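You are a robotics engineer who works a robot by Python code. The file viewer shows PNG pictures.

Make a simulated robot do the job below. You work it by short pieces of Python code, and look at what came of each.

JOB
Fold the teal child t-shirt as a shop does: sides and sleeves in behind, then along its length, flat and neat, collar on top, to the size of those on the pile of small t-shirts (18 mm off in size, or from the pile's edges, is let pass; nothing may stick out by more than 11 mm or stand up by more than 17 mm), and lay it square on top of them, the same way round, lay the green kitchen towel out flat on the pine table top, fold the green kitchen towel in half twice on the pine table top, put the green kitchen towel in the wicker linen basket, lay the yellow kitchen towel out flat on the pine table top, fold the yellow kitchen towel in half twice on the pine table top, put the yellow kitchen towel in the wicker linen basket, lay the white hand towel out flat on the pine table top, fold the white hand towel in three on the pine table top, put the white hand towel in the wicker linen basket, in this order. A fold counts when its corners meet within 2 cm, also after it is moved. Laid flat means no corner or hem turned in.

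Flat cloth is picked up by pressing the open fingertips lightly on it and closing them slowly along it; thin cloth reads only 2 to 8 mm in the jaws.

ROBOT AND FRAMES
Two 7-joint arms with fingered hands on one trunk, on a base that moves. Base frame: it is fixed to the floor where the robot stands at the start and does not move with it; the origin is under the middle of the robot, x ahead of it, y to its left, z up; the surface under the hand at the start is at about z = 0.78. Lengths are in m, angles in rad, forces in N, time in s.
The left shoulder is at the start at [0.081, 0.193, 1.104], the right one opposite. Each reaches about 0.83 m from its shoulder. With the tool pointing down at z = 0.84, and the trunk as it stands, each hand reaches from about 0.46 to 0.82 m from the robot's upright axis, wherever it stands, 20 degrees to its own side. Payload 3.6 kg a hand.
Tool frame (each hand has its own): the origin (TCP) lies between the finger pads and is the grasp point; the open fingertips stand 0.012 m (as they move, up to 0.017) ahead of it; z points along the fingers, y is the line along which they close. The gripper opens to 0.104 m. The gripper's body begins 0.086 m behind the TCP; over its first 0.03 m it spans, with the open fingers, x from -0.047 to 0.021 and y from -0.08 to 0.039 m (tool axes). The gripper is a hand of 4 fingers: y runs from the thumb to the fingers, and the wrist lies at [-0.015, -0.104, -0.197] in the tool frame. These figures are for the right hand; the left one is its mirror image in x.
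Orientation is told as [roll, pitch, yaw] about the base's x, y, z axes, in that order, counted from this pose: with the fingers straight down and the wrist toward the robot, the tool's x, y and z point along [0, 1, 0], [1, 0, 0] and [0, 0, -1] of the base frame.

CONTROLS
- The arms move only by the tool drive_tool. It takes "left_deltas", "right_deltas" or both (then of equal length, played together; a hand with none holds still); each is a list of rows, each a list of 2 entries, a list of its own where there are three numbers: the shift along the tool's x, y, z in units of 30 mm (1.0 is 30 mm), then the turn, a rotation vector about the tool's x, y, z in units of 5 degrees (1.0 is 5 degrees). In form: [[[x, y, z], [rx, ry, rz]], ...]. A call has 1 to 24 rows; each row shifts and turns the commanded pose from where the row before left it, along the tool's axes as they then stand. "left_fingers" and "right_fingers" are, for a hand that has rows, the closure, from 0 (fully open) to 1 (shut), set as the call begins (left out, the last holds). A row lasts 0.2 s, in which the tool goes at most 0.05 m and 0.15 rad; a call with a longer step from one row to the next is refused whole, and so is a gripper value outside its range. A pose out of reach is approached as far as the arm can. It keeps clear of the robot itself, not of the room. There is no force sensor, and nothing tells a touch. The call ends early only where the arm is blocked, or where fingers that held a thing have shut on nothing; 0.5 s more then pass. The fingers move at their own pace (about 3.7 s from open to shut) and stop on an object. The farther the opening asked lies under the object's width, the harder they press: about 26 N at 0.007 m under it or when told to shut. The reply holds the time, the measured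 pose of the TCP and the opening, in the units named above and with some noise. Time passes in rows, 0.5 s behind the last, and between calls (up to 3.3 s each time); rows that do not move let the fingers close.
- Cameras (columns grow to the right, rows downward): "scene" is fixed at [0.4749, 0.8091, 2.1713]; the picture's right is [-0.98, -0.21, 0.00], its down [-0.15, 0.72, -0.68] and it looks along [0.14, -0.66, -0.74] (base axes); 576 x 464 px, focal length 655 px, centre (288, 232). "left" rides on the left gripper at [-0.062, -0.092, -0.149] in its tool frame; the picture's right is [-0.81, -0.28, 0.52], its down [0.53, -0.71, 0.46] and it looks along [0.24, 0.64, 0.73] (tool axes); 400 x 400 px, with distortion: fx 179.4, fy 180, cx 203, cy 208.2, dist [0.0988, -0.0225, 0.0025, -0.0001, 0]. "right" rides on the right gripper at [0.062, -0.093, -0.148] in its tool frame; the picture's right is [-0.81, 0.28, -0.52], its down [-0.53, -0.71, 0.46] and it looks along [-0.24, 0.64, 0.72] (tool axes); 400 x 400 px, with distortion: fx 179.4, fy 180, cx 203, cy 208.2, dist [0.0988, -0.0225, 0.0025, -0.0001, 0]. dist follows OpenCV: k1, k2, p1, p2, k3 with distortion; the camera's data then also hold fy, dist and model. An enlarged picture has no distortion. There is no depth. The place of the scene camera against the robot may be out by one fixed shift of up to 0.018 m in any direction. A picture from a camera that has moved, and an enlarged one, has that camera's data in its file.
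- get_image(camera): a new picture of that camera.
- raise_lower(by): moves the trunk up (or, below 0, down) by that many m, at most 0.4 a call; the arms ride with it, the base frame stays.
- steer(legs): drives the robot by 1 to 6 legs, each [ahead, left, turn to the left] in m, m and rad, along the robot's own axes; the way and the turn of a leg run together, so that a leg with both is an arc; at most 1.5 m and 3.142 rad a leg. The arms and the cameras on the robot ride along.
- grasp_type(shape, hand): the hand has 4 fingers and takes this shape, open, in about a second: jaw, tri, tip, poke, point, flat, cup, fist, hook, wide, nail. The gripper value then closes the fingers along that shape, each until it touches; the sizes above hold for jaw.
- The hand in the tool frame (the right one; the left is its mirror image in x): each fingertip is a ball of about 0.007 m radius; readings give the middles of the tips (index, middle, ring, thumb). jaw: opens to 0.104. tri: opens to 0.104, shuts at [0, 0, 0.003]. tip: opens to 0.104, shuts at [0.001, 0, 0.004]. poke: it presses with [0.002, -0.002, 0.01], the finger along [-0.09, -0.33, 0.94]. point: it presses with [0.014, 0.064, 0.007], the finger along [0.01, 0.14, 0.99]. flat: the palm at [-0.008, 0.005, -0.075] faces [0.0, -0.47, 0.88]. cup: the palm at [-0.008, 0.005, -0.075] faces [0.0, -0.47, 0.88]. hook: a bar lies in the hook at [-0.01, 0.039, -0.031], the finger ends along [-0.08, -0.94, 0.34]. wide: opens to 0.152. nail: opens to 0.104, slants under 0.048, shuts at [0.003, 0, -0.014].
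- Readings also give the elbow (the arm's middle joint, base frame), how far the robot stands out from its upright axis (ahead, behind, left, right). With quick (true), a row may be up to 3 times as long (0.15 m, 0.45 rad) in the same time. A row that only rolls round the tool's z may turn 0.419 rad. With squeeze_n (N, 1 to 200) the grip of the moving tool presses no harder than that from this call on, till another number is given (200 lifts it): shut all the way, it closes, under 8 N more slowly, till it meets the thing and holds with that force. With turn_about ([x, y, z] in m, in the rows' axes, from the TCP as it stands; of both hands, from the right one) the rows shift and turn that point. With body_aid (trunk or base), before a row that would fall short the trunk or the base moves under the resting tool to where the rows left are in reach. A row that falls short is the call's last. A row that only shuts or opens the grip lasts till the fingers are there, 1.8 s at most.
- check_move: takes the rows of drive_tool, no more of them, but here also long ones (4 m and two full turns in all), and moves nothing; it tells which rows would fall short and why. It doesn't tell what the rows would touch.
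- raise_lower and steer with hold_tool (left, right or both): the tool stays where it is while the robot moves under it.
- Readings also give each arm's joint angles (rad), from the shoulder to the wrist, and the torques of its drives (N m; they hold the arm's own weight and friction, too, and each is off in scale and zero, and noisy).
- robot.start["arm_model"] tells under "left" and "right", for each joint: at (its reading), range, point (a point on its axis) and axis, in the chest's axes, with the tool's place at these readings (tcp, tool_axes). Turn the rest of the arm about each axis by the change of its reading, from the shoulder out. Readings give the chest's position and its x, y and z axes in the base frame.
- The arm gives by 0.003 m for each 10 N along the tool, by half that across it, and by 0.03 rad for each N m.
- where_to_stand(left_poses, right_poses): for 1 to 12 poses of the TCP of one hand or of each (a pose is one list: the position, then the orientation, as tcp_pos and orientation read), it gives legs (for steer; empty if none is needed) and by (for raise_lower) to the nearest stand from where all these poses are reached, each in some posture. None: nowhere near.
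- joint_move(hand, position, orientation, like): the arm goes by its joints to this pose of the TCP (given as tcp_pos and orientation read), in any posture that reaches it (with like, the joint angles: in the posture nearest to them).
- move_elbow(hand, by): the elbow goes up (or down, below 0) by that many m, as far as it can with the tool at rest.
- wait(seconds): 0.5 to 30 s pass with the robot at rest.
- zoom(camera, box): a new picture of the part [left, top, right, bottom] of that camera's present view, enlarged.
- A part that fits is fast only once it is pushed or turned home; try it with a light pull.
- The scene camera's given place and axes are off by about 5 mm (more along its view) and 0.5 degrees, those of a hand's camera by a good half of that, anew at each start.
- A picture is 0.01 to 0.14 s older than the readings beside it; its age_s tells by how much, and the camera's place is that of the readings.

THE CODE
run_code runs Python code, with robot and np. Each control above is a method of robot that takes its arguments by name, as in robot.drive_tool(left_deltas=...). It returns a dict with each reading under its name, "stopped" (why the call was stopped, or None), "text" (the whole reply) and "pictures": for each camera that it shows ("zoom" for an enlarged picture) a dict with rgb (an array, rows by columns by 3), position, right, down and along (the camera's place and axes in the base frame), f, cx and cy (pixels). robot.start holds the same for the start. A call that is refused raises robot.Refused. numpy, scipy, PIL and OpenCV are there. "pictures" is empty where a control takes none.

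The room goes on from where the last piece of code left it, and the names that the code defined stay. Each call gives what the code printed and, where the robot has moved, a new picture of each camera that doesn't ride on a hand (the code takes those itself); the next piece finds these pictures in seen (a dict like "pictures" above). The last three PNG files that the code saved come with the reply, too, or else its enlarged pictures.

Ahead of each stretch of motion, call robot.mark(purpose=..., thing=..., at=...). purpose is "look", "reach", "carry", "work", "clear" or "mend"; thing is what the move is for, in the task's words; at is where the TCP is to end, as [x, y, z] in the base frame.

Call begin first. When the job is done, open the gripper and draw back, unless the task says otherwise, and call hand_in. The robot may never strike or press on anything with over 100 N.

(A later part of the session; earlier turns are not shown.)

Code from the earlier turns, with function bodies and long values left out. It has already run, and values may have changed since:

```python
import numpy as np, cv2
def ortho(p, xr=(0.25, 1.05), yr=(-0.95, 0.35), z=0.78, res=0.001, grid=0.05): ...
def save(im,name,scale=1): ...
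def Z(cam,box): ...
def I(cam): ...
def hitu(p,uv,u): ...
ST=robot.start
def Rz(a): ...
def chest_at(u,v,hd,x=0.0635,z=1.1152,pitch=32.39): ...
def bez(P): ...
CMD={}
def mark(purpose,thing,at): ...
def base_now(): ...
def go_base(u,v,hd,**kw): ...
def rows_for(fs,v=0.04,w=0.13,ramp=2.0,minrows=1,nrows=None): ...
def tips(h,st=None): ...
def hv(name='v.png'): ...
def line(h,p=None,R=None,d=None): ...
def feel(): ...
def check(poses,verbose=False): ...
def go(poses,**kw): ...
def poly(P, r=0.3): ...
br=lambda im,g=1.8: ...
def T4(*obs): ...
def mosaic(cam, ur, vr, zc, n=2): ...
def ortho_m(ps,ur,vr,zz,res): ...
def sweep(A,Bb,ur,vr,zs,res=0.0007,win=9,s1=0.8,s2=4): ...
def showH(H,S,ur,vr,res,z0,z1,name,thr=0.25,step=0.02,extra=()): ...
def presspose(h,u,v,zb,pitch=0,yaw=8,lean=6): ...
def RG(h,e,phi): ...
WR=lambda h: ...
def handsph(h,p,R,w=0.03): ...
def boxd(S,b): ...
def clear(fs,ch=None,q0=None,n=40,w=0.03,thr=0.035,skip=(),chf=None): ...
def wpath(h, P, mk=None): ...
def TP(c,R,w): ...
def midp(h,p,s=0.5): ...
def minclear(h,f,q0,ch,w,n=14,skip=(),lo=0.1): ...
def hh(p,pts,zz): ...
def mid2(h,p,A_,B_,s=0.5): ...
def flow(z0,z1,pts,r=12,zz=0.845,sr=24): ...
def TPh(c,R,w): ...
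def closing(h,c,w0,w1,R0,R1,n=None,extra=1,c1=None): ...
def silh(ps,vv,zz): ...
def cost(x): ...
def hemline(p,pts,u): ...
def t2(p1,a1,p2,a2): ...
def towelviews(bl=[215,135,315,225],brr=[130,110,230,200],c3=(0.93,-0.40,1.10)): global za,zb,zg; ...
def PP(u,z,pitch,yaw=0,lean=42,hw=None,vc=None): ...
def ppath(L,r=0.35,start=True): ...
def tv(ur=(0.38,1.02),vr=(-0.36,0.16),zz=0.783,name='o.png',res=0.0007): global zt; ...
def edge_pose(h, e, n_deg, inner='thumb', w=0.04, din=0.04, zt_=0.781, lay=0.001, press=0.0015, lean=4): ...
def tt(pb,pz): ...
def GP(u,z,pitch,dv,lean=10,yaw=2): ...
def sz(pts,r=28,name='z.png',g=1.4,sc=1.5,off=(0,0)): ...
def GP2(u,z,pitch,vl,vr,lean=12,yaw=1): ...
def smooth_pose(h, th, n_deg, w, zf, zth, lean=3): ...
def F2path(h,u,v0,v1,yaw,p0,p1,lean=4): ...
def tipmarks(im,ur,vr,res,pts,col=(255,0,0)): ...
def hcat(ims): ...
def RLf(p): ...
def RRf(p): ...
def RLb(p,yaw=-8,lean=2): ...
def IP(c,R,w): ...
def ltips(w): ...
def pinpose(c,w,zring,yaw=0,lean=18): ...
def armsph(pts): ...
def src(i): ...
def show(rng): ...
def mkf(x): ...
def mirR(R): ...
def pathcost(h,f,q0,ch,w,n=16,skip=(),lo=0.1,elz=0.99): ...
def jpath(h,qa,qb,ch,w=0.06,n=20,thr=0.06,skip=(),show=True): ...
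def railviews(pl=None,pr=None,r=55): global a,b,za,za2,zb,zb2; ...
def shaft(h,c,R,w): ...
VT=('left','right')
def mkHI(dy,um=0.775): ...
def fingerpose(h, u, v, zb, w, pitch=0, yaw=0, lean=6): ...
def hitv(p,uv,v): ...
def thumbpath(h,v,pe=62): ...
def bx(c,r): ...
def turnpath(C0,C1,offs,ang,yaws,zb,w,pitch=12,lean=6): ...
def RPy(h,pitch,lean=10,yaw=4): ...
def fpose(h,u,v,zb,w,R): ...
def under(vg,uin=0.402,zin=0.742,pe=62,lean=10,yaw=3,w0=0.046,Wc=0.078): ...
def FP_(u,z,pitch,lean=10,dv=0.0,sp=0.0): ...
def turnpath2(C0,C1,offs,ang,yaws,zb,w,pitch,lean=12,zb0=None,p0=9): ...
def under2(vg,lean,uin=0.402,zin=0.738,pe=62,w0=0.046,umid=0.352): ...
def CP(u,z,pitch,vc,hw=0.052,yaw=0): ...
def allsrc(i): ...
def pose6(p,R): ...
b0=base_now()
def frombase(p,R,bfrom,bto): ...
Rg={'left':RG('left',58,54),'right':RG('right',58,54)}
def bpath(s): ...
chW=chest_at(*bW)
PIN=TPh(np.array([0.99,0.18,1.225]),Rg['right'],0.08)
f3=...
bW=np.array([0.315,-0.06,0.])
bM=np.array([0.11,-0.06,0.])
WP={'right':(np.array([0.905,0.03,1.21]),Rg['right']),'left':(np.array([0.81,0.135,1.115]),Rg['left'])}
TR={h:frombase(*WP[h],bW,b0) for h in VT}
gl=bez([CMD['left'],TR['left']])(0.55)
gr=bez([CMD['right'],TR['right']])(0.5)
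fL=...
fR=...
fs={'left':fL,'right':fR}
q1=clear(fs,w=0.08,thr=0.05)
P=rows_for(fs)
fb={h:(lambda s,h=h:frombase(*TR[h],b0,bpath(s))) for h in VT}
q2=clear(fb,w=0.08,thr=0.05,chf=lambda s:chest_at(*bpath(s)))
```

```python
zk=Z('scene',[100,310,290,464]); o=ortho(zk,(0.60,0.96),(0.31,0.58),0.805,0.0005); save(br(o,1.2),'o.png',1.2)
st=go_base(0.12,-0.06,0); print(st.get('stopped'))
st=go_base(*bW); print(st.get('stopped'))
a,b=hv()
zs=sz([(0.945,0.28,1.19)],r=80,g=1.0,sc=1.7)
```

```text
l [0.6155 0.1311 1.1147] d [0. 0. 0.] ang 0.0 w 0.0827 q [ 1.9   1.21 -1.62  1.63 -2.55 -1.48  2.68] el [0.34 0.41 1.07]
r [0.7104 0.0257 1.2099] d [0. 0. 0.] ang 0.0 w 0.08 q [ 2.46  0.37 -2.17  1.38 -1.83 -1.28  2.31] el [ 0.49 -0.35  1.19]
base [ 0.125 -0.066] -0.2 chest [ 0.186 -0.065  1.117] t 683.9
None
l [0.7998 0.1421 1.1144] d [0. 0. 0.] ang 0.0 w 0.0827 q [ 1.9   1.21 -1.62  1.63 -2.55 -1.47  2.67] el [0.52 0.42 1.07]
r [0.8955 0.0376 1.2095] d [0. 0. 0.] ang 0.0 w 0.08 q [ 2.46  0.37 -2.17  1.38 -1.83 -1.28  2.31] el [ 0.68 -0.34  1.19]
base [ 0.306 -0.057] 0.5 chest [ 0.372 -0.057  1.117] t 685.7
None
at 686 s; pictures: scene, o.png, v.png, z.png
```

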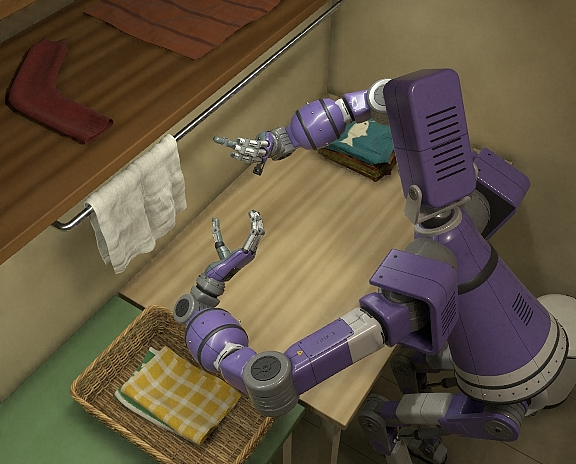

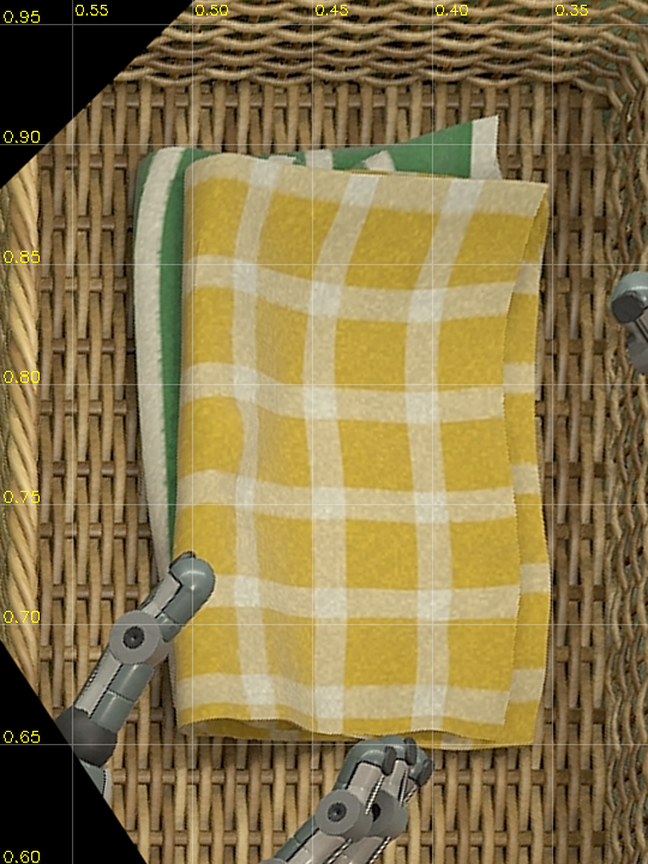

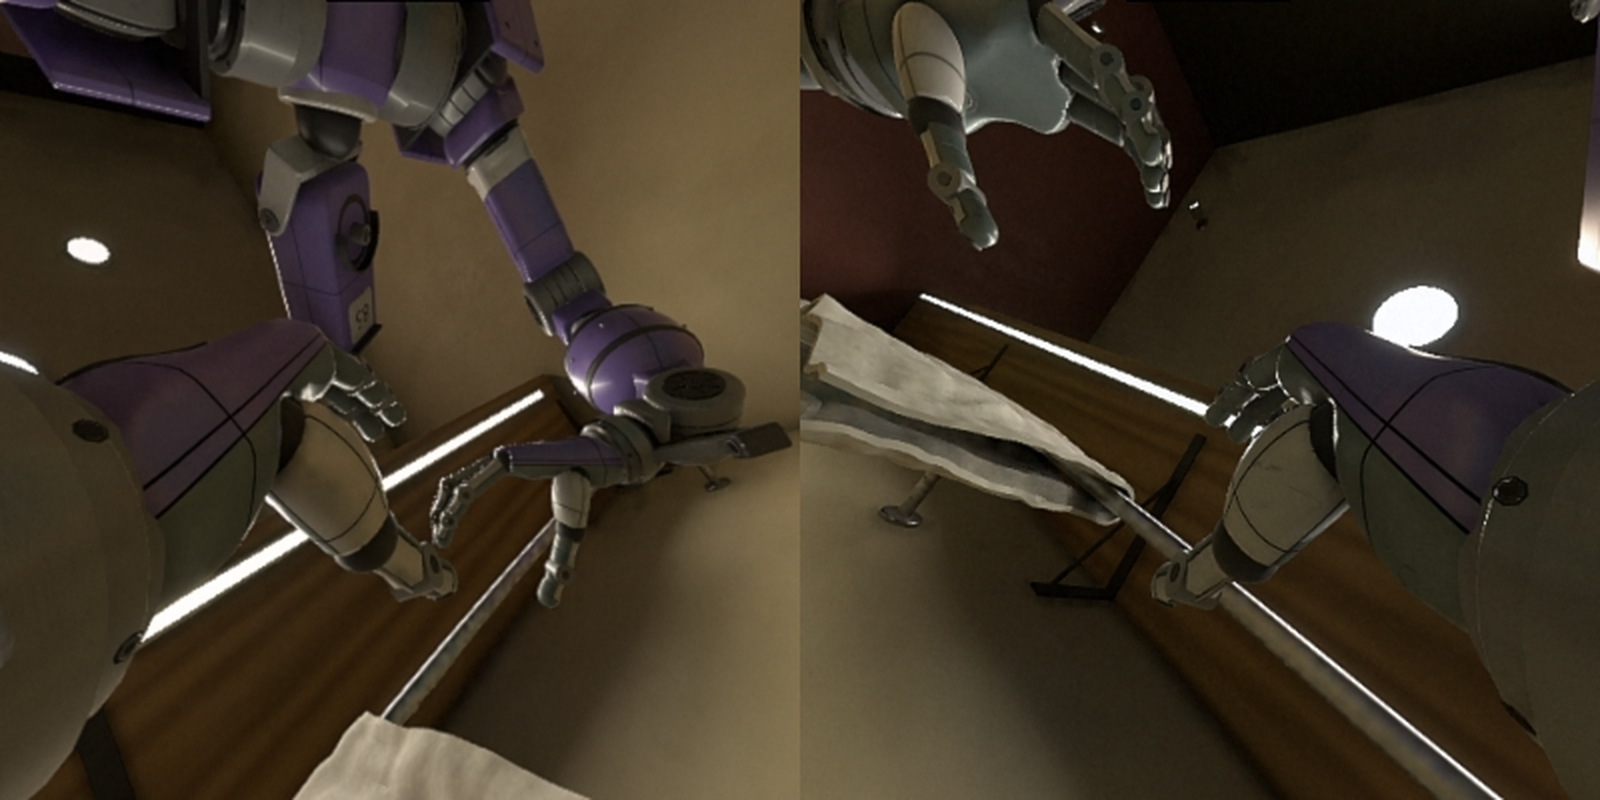

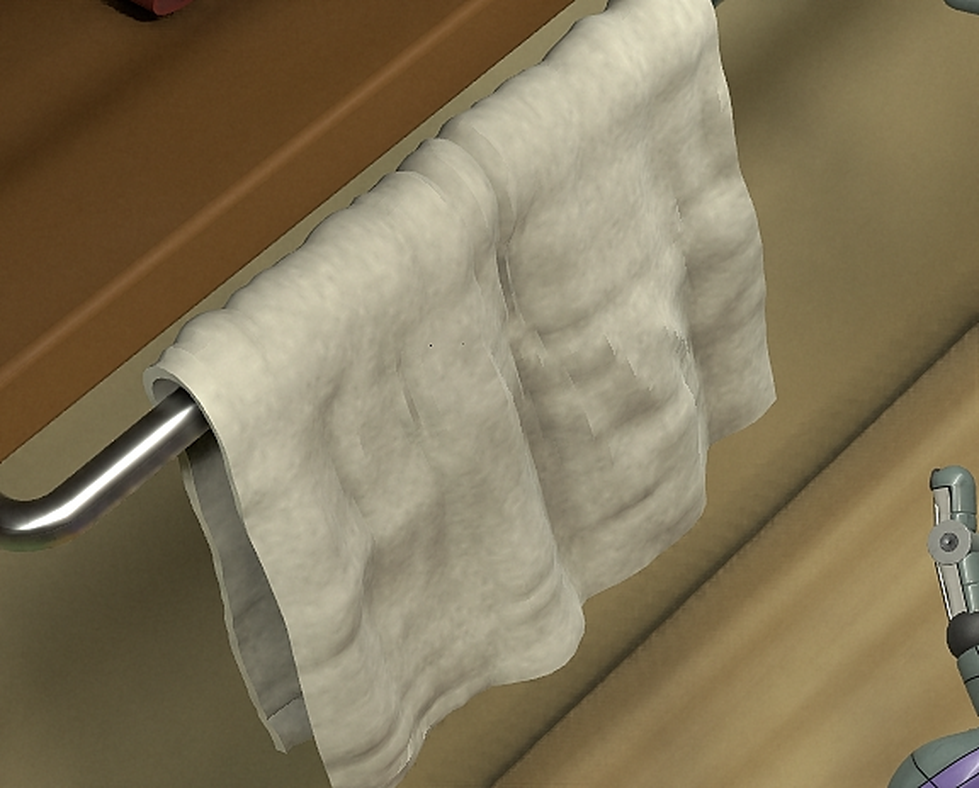

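```python
zr=Z('right',[0,120,180,300]); save(br(zr['rgb'],1.4),'h.png',2.4)
zl=Z('left',[140,310,230,400]); save(br(zl['rgb'],1.2),'h2.png',1.5)
zs=sz([(0.945,0.16,1.19),(0.945,0.39,1.17)],r=44,g=1.0,sc=1.5)
```

```text
at 686 s; pictures: h.png, h2.png, z.png
```

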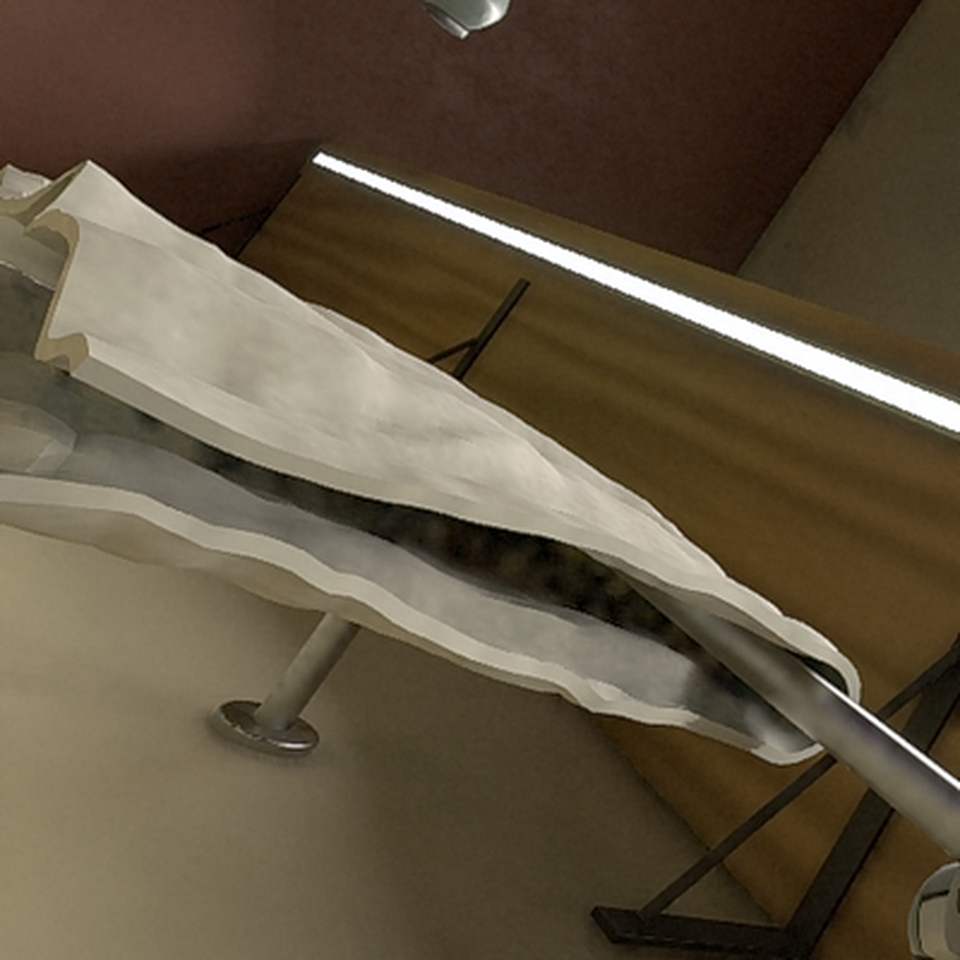

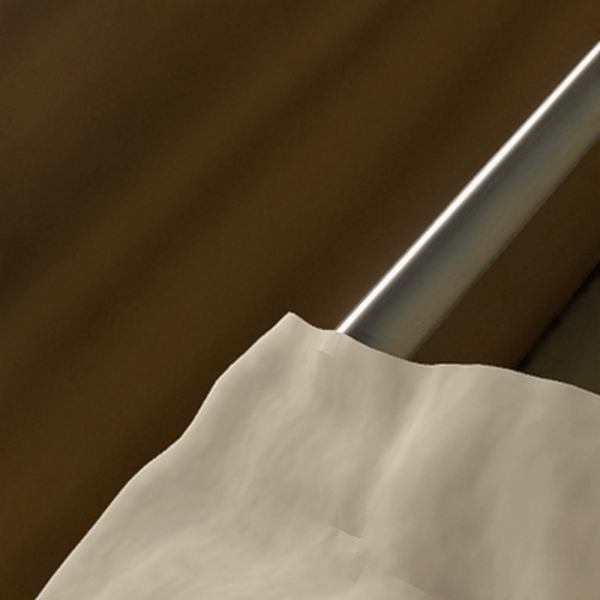

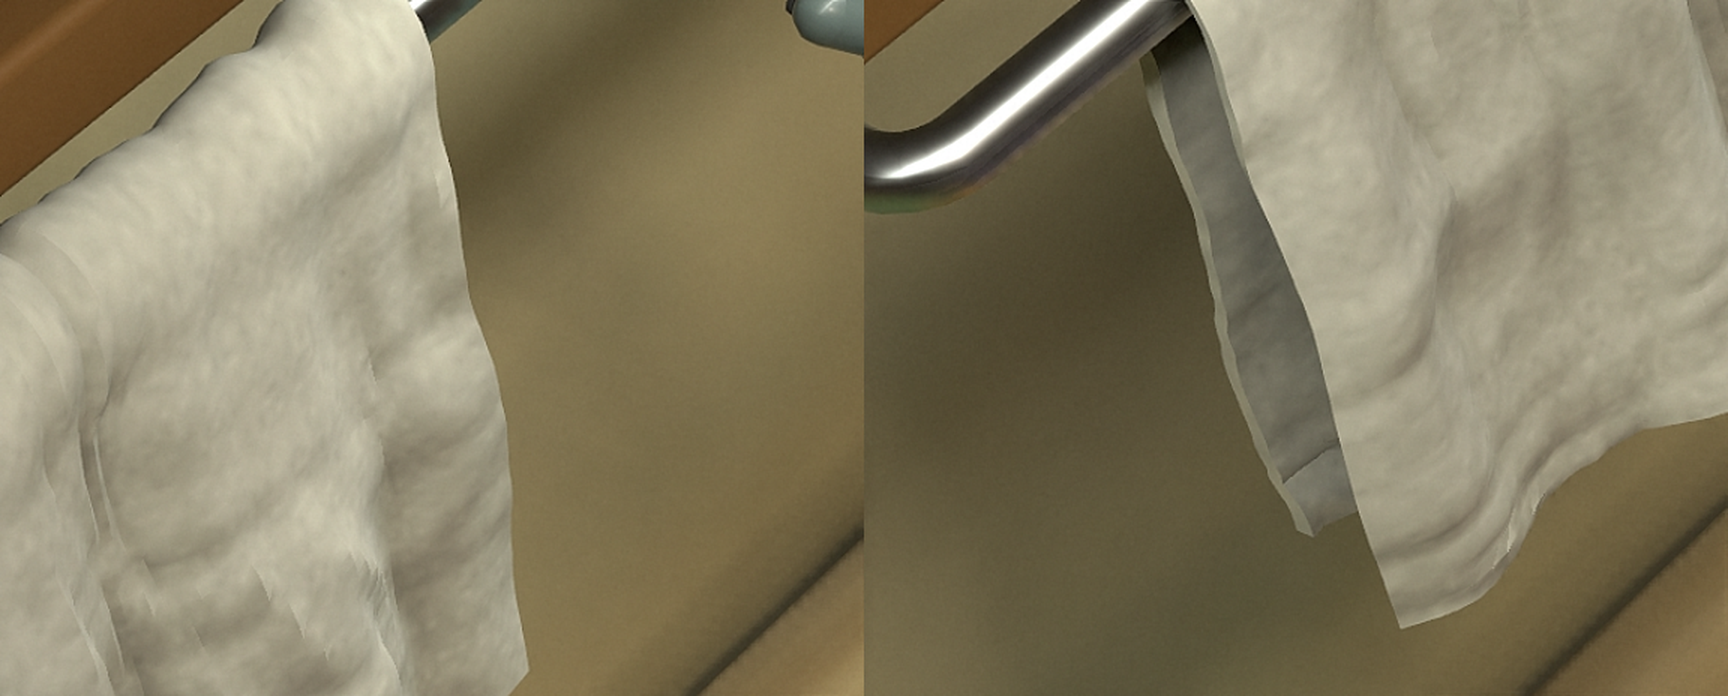

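```python
print('FR corner',T4((zr,(88/2.4,350/2.4)),(zs[0],(528/1.5,670/1.5))))
fe=np.array([[88,350],[300,455],[470,510],[640,555],[780,625],[855,690]])/2.4
be=np.array([[5,485],[200,520],[370,590],[560,690],[700,720],[785,760]])/2.4
for v in (0.155,0.165):
    print(v,'front',hitv(zr,fe,v).round(3)[:,[0,2]].tolist()); print('   back',hitv(zr,be,v).round(3)[:,[0,2]].tolist())
print('scene front edge at u=.937',hitu(zs[0],np.array([[425,30],[455,180],[470,300],[505,420],[528,670]])/1.5,0.937).round(3).tolist())
```

```text
FR corner (array([0.9322, 0.1578, 1.0935]), [[1.3, 3.4], [1.8, 3.4]])
0.155 front [[0.931, 1.092], [0.933, 1.126], [0.93, 1.158], [0.924, 1.199], [0.925, 1.25], [0.934, 1.29]]
   back [[0.955, 1.095], [0.951, 1.119], [0.953, 1.151], [0.961, 1.201], [0.957, 1.243], [0.961, 1.28]]
0.165 front [[0.932, 1.094], [0.935, 1.129], [0.932, 1.163], [0.925, 1.205], [0.927, 1.258], [0.936, 1.301]]
   back [[0.958, 1.096], [0.953, 1.122], [0.955, 1.155], [0.964, 1.208], [0.96, 1.252], [0.964, 1.29]]
scene front edge at u=.937 [[0.937, 0.154, 1.283], [0.937, 0.152, 1.24], [0.937, 0.154, 1.206], [0.937, 0.148, 1.165], [0.937, 0.154, 1.089]]
at 686 s; pictures: none, as the robot has not moved
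```

```python
RgR=Rg['right']
fs={'right':poly([CMD['right'],(np.array([0.944,0.11,1.23]),RgR),(np.array([0.944,0.19,1.23]),RgR)],0.45)}
clear(fs,w=0.08,thr=0.04,skip=('white',))
P=rows_for(fs,v=0.022); print(len(P['right']),check(P))
st=go(P); print(tips('right').round(3))
b=I('right'); zr=Z('right',[110,170,270,330]); save(br(zr['rgb'],1.4),'h.png',2)
zs=sz([(0.945,0.18,1.23)],r=44,g=1.0,sc=1.4)
```

```text
right err 0.0 margin 0.2 (1.0, 2) q [ 2.3  -0.2  -2.12  0.55 -1.8  -1.22  2.6 ] el [ 0.69 -0.16  1.14] | rail 0.026@0.68#2
10 True
l [0.7997 0.1422 1.1147] d [-0.   0.1  0.3] ang 0.0 w 0.0827 q [ 1.9   1.21 -1.62  1.63 -2.55 -1.47  2.68] el [0.52 0.42 1.07]
r [0.9435 0.1903 1.2303] d [-0.5  0.3  0.3] ang 0.2 w 0.08 q [ 2.24 -0.18 -1.88  0.55 -2.06 -1.15  2.63] el [ 0.69 -0.16  1.13]
base [ 0.307 -0.057] 0.5 chest [ 0.372 -0.057  1.116] t 688.5
[[0.905 0.216 1.241]
 [0.905 0.207 1.256]
 [0.902 0.195 1.268]
 [0.986 0.172 1.217]]
at 689 s; pictures: scene, h.png, z.png
```

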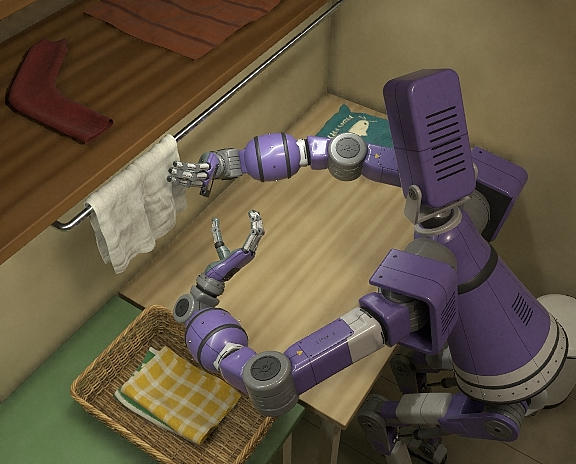

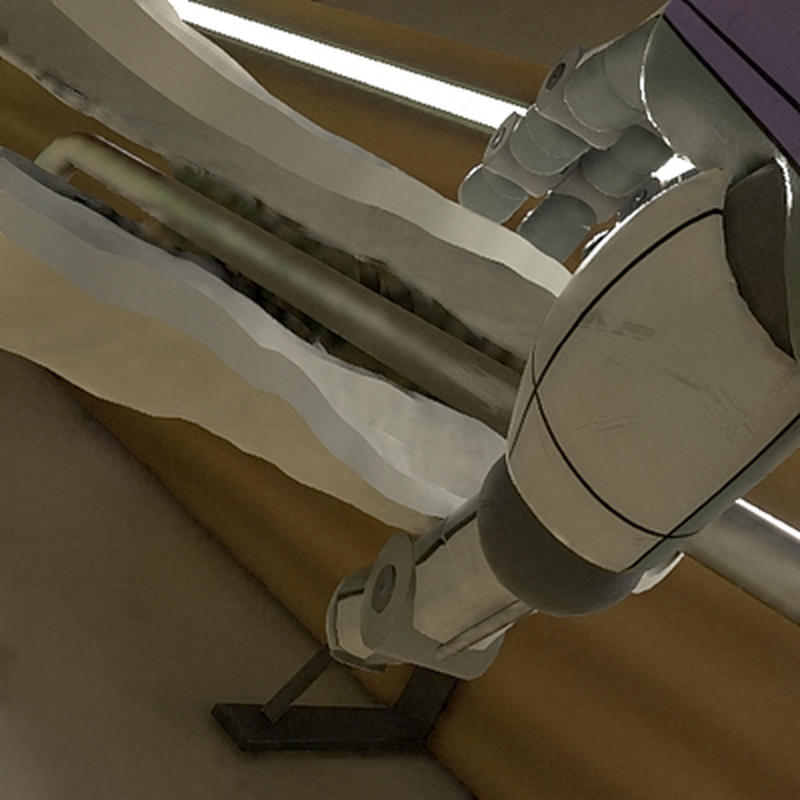

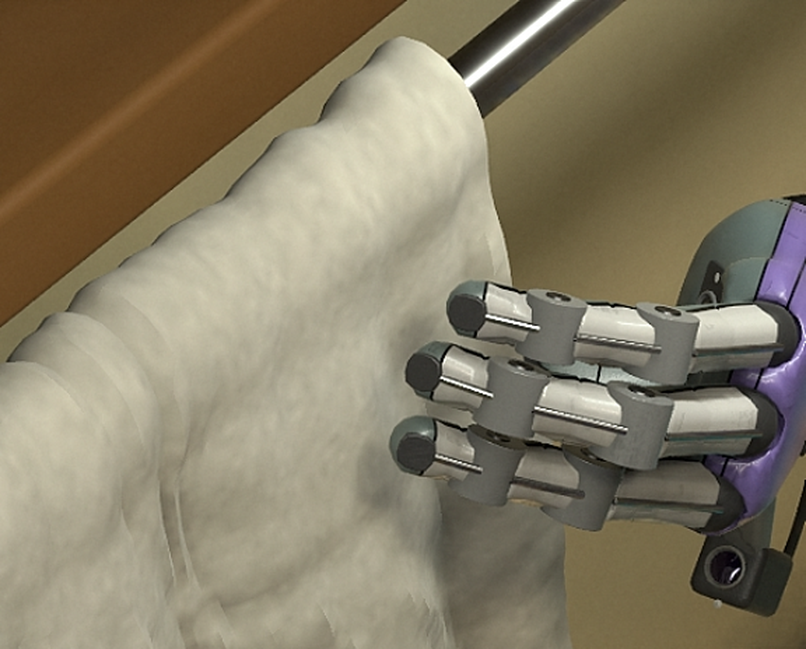

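```python
st=go({'right':[(np.array([0.944,0.19,1.23]),RgR)]*2},rw=0.0,quiet=True)
print(ST['right_grip_width'],ST['time_s'])
for it in range(3):
    if ST['right_grip_width']>0.012:
        st=go({'right':[(np.array([0.944,0.19,1.23]),RgR)]*int(min(12,(ST['right_grip_width']-0.004)/0.0056))},rw=0.0,quiet=True); print(ST['right_grip_width'],ST['time_s'])
feel()
b=I('right'); zr=Z('right',[110,170,270,330]); save(br(zr['rgb'],1.4),'h.png',2)
zs=sz([(0.945,0.18,1.23)],r=44,g=1.0,sc=1.4)
```

```text
0.0 692.1
l tips [[-6.1, 47.1, 4.3], [11.4, 46.0, 3.7], [28.0, 48.4, 0.7], [0.3, -48.6, 3.2]] tq [11.44, 2.49, 6.16, 0.8, 1.03, -0.28, 0.09] tipz [1.1195 1.133  1.1457 1.0945]
r tips [[5.6, 5.0, 5.0], [-12.0, 3.4, 5.6], [-28.3, 1.0, 0.2], [-1.5, -12.6, 2.8]] tq [14.96, 1.18, 3.06, -1.71, 0.68, -0.19, 0.16] tipz [1.2232 1.2373 1.2471 1.2224]
at 693 s; pictures: scene, h.png, z.png
```

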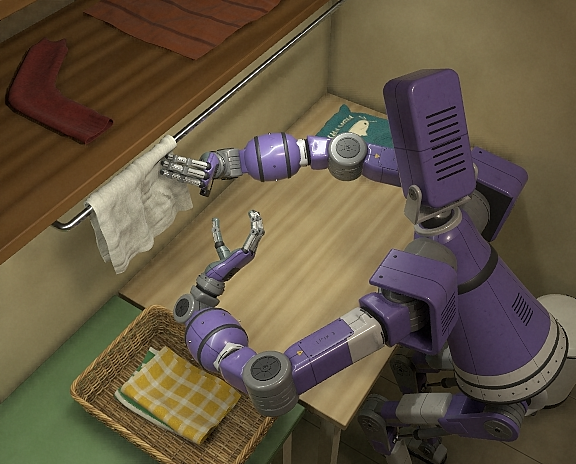

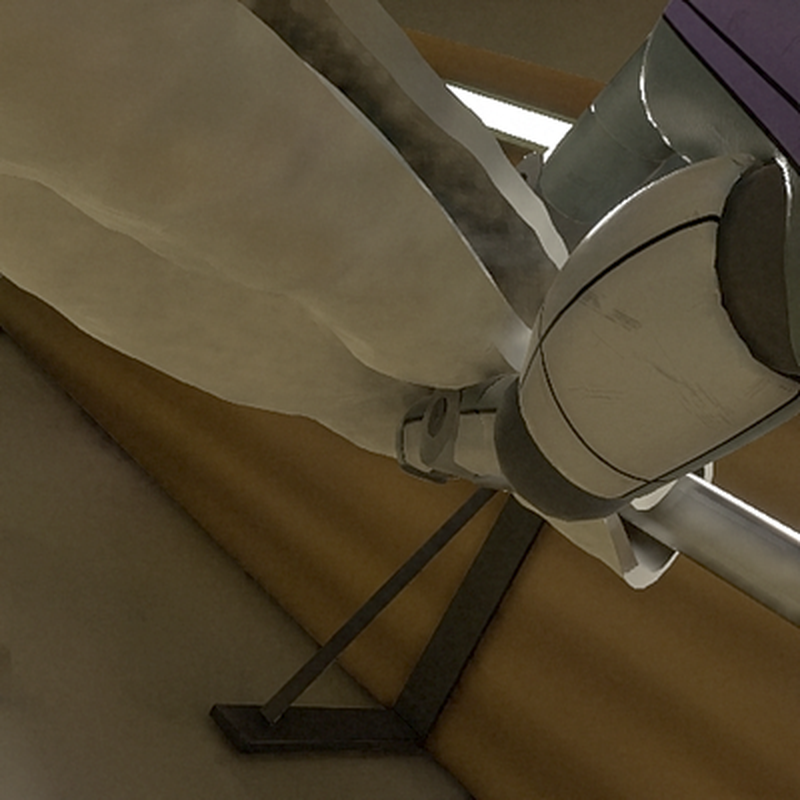

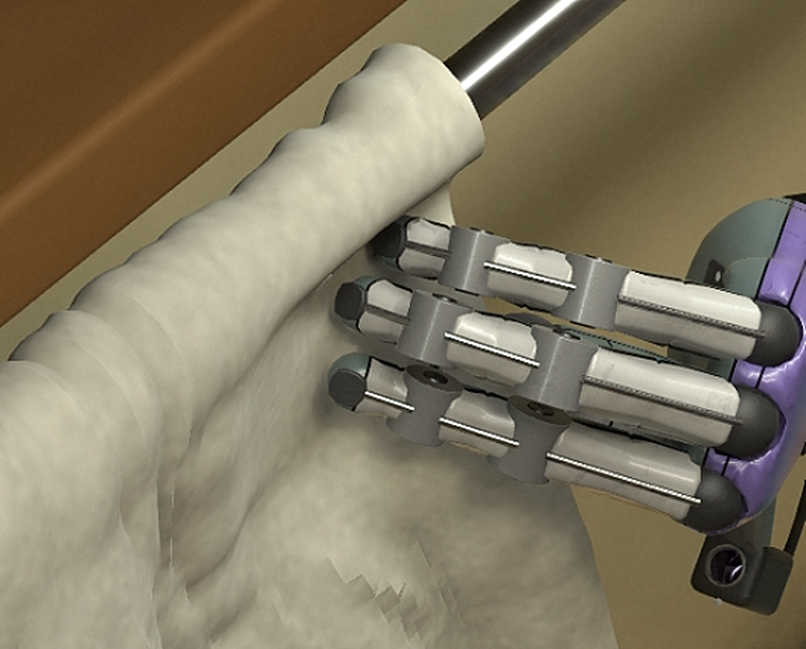

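```python
mark('carry','white hand towel',(0.94,-0.15,1.236))
fs={'right':poly([CMD['right'],(np.array([0.941,0.18,1.236]),RgR),(np.array([0.941,0.12,1.236]),RgR)],0.45)}
st=go(rows_for(fs,v=0.014)); feel()
zs=sz([(0.945,0.22,1.19)],r=85,g=1.0,sc=1.7)
```

```text
l [0.7997 0.1422 1.1146] d [-0.   0.1  0.2] ang 0.0 w 0.0827 q [ 1.9   1.21 -1.62  1.63 -2.55 -1.47  2.68] el [0.52 0.42 1.07]
r [0.9404 0.1196 1.2362] d [-0.6 -0.4  0.2] ang 0.3 w 0.0 q [ 2.26  0.11 -1.79  0.92 -2.14 -1.1   2.56] el [ 0.7  -0.25  1.14]
base [ 0.307 -0.056] 0.5 chest [ 0.372 -0.057  1.116] t 694.5
l tips [[-6.1, 47.1, 4.3], [11.4, 46.0, 3.7], [28.0, 48.4, 0.7], [0.3, -48.6, 3.2]] tq [11.48, 2.59, 6.3, 0.77, 1.03, -0.28, 0.09] tipz [1.1194 1.1329 1.1456 1.0944]
r tips [[5.6, 5.0, 5.0], [-12.0, 3.4, 5.6], [-27.6, -0.3, 0.0], [-1.5, -12.6, 2.8]] tq [16.06, 0.4, 4.69, -0.92, 0.71, -0.56, 0.12] tipz [1.2287 1.2428 1.2515 1.2279]
at 695 s; pictures: scene, z.png
```

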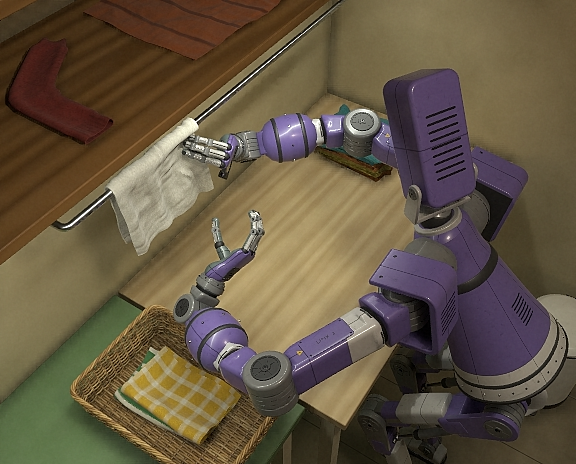

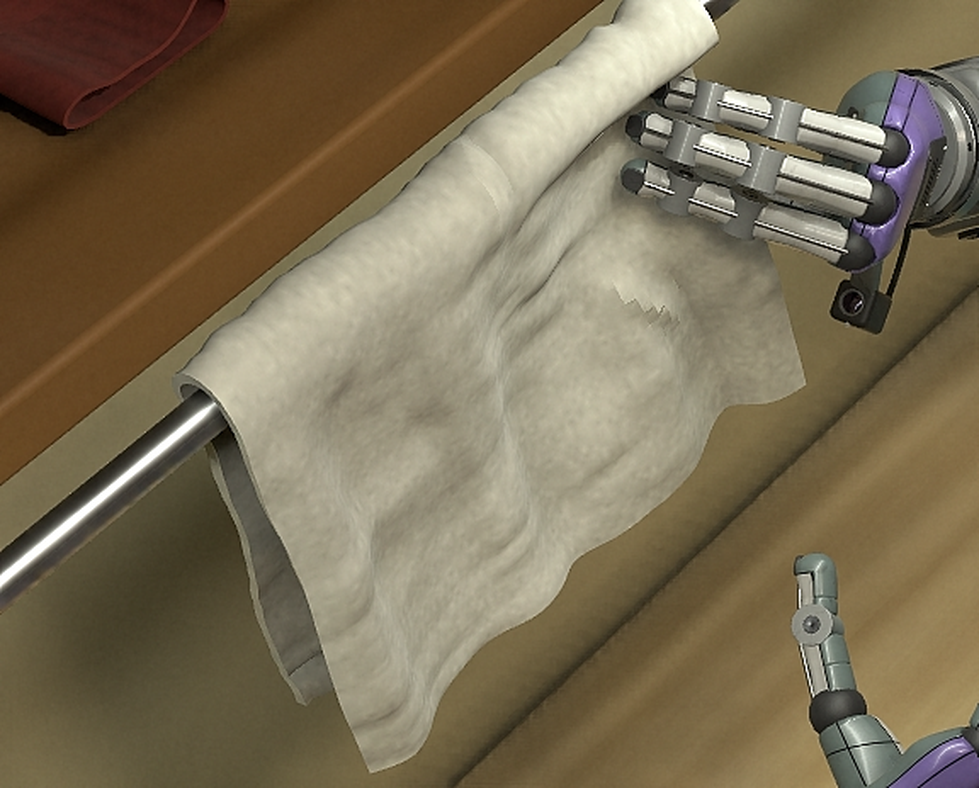

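```python
fs={'right':line('right',np.array([0.941,-0.15,1.236]),RgR)}
clear(fs,w=0.0,thr=0.04,skip=('white',))
st=go(rows_for(fs,v=0.022)); feel()
zs=sz([(0.945,-0.05,1.19)],r=75,g=1.0,sc=1.7)
```

```text
right err 0.0 margin 0.19 (1.0, 7) q [ 2.32  0.68 -1.88  1.1  -2.26 -1.41  2.82] el [ 0.65 -0.42  1.14] | rail 0.012@0.45#2
l [0.7997 0.1422 1.1146] d [-0.   0.1  0.2] ang 0.0 w 0.0827 q [ 1.9   1.21 -1.62  1.63 -2.55 -1.47  2.68] el [0.52 0.42 1.07]
r [ 0.9403 -0.1503  1.2361] d [-0.7 -0.3  0.1] ang 0.2 w 0.0 q [ 2.31  0.69 -1.87  1.1  -2.28 -1.4   2.82] el [ 0.65 -0.42  1.14]
base [ 0.307 -0.056] 0.5 chest [ 0.372 -0.057  1.116] t 698.5
l tips [[-6.1, 47.1, 4.3], [11.4, 46.0, 3.7], [28.0, 48.4, 0.7], [0.3, -48.6, 3.2]] tq [11.59, 2.45, 6.16, 0.72, 1.02, -0.28, 0.09] tipz [1.1194 1.1329 1.1456 1.0944]
r tips [[5.6, 5.0, 5.0], [-12.0, 3.4, 5.6], [-27.6, -0.3, 0.0], [-1.5, -12.6, 2.8]] tq [14.05, -1.29, 5.2, -0.41, 0.95, -0.17, 0.06] tipz [1.2286 1.2427 1.2514 1.2278]
at 699 s; pictures: scene, z.png
```

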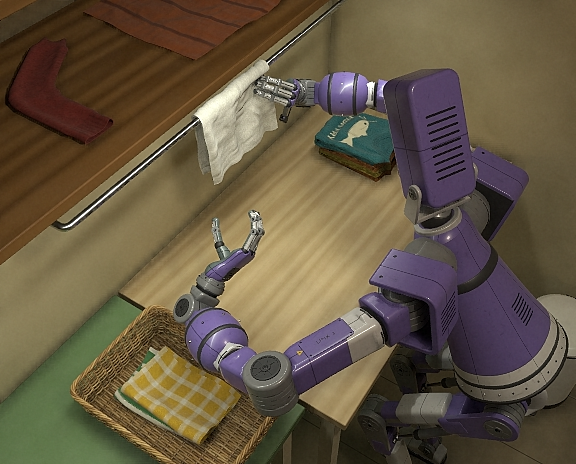

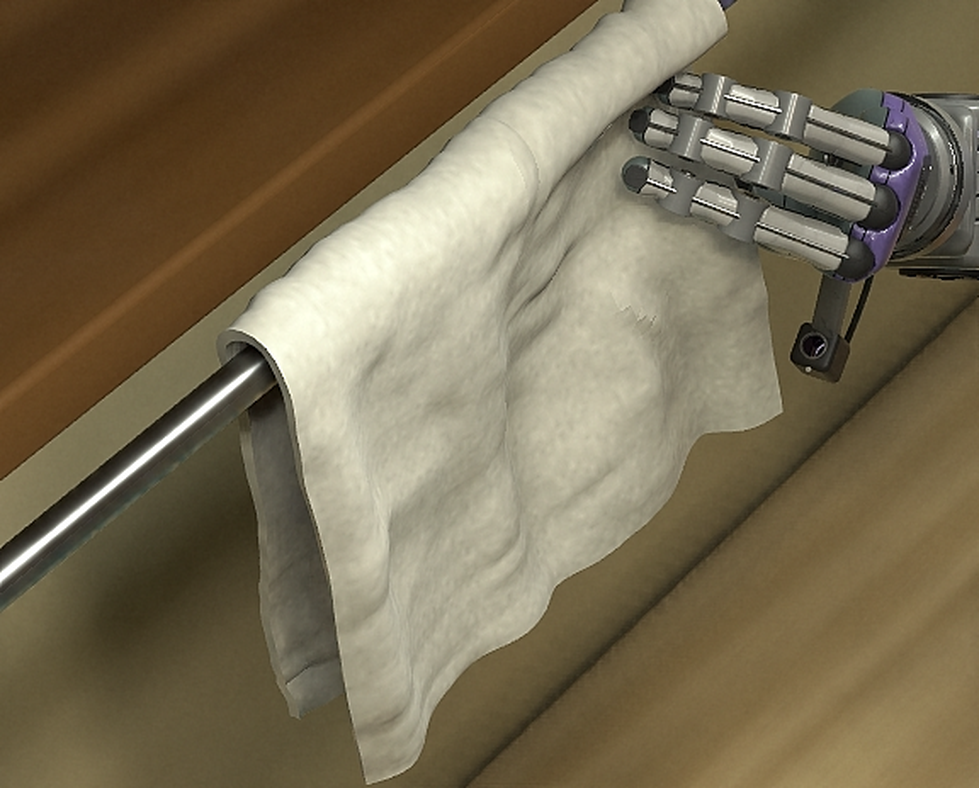

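```python
Wn=0.036
for e_,ph in [(58,54),(64,54),(70,54),(64,45),(70,45),(64,62),(70,62)]:
    Rq={h:RG(h,e_,ph) for h in VT}
    fs={'left':poly([CMD['left'],TPh(np.array([0.945,0.09,1.065]),Rq['left'],Wn),TPh(np.array([0.95,0.04,1.11]),Rq['left'],Wn)],0.1),
        'right':poly([CMD['right'],(CMD['right'][0]+[0,-0.07,-0.02],RgR),TPh(np.array([0.945,-0.215,1.07]),Rq['right'],Wn),TPh(np.array([0.95,-0.16,1.115]),Rq['right'],Wn)],0.1)}
    print(e_,ph); clear(fs,w=Wn,thr=0.04,skip=('white','rail'))
```

```text
58 54
left err 0.0 margin 0.26 (0.62, 7) q [ 1.95  0.68 -1.6   1.1  -2.52 -1.44  2.73] el [0.64 0.31 1.06] | bskR 0.026@0.40#13, bskF 0.033@0.50#13
right err 0.0 margin 0.09 (0.25, 7) q [ 2.11  0.7  -1.9   1.13 -2.32 -1.51  2.63] el [ 0.65 -0.43  1.09] | 
  arms apart 0.134@1.00 #0 #0
64 54
left err 0.0 margin 0.2 (0.65, 7) q [ 1.95  0.58 -1.6   0.92 -2.56 -1.61  2.79] el [0.66 0.29 1.05] | bskR 0.023@0.42#13, bskF 0.025@0.47#13
right err 0.0 margin 0.09 (0.28, 7) q [ 2.09  0.61 -1.89  0.95 -2.35 -1.67  2.7 ] el [ 0.66 -0.4   1.08] | 
  arms apart 0.142@1.00 #0 #0
70 54
left err 0.0 margin 0.02 (0.5, 6) q [ 1.85  0.45 -1.28  0.67 -2.84 -1.77  2.95] el [0.67 0.25 1.03] | bskR 0.023@0.42#13, bskF 0.023@0.42#13
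right err 0.0 margin 0.02 (0.6, 6) q [ 1.9   0.51 -1.42  0.72 -2.72 -1.77  2.91] el [ 0.67 -0.37  1.04] | 
  arms apart 0.149@1.00 #0 #0
64 45
left err 0.0 margin 0.17 (0.6, 6) q [ 1.89  0.53 -1.57  0.89 -2.46 -1.67  2.73] el [0.66 0.27 1.04] | bskR 0.008@0.40#14, bskF 0.014@0.42#13
right err 0.0 margin 0.09 (0.25, 7) q [ 2.01  0.57 -1.84  0.93 -2.26 -1.73  2.65] el [ 0.67 -0.39  1.06] | 
  arms apart 0.145@1.00 #0 #0
70 45
left err 0.01 margin 0.02 (0.4, 6) q [ 1.77  0.38 -1.13  0.62 -2.84 -1.81  2.93] el [0.67 0.23 1.01] | bskR 0.010@0.33#13, bskF 0.010@0.35#13
right err 0.002 margin 0.02 (0.6, 6) q [ 1.76  0.43 -1.11  0.68 -2.84 -1.78  2.94] el [ 0.67 -0.35  1.01] | 
  arms apart 0.152@1.00 #0 #0
64 62
left err 0.0 margin 0.15 (1.0, 7) q [ 2.01  0.62 -1.63  0.94 -2.66 -1.57  2.85] el [0.65 0.3  1.07] | 
right err 0.0 margin 0.09 (0.28, 7) q [ 2.16  0.64 -1.94  0.97 -2.43 -1.63  2.75] el [ 0.66 -0.41  1.1 ] | 
  arms apart 0.140@1.00 #0 #0
70 62
left err 0.0 margin 0.04 (0.62, 6) q [ 2.01  0.5  -1.63  0.7  -2.67 -1.77  2.91] el [0.67 0.26 1.07] | 
right err 0.0 margin 0.02 (0.65, 6) q [ 2.09  0.54 -1.83  0.74 -2.52 -1.79  2.85] el [ 0.67 -0.38  1.09] | 
  arms apart 0.148@1.00 #0 #0
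at 699 s; pictures: none, as the robot has not moved
```

```python
Rq={h:RG(h,64,58) for h in VT}
mark('clear','white hand towel',(0.94,-0.22,1.22))
st=go({'right':[(np.array([0.942,-0.15-0.002*i,1.236-0.001*i]),RgR) for i in range(1,10)]},rw=0.05,quiet=True)
PRE={'left':TPh(np.array([0.945,0.105,1.062]),Rq['left'],Wn),'right':TPh(np.array([0.945,-0.225,1.066]),Rq['right'],Wn)}
fs={'left':bez([CMD['left'],(np.array([0.88,0.125,1.10]),Rq['left']),PRE['left']]),
    'right':poly([CMD['right'],(np.array([0.944,-0.228,1.21]),RgR),(np.array([0.93,-0.228,1.12]),Rq['right']),PRE['right']],0.4)}
clear(fs,w=0.05,thr=0.04,skip=('white',))
P=rows_for(fs,v=0.024); n=len(P['left']); print(n,check(P))
mark('reach','white hand towel',(0.935,-0.06,1.115))
st=go(P,lw=Wn,rw=0.05)
zs=sz([(0.945,-0.06,1.17)],r=75,g=1.0,sc=1.7)
railviews()
```

```text
left err 0.0 margin 0.15 (1.0, 7) q [ 1.89  0.61 -1.62  0.72 -2.62 -1.82  2.85] el [0.65 0.29 1.04] | bskR 0.026@1.00#13, bskF 0.027@1.00#13
right err 0.0 margin 0.09 (0.32, 7) q [ 2.01  0.64 -1.93  0.75 -2.4  -1.87  2.77] el [ 0.66 -0.41  1.06] | rail 0.022@0.00#2
  arms apart 0.265@1.00 #0 #0
11 True
l [0.92   0.0976 1.067 ] d [-0.5 -0.1  0.4] ang 0.2 w 0.0367 q [ 1.94  0.61 -1.76  0.72 -2.52 -1.84  2.81] el [0.65 0.29 1.05]
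r [ 0.9203 -0.2185  1.0709] d [-0.2 -0.8  0.3] ang 0.3 w 0.0507 q [ 2.    0.64 -1.91  0.74 -2.42 -1.87  2.77] el [ 0.65 -0.41  1.06]
base [ 0.307 -0.057] 0.5 chest [ 0.372 -0.057  1.116] t 704.7
at 705 s; pictures: scene, z.png, h.png, h2.png
```

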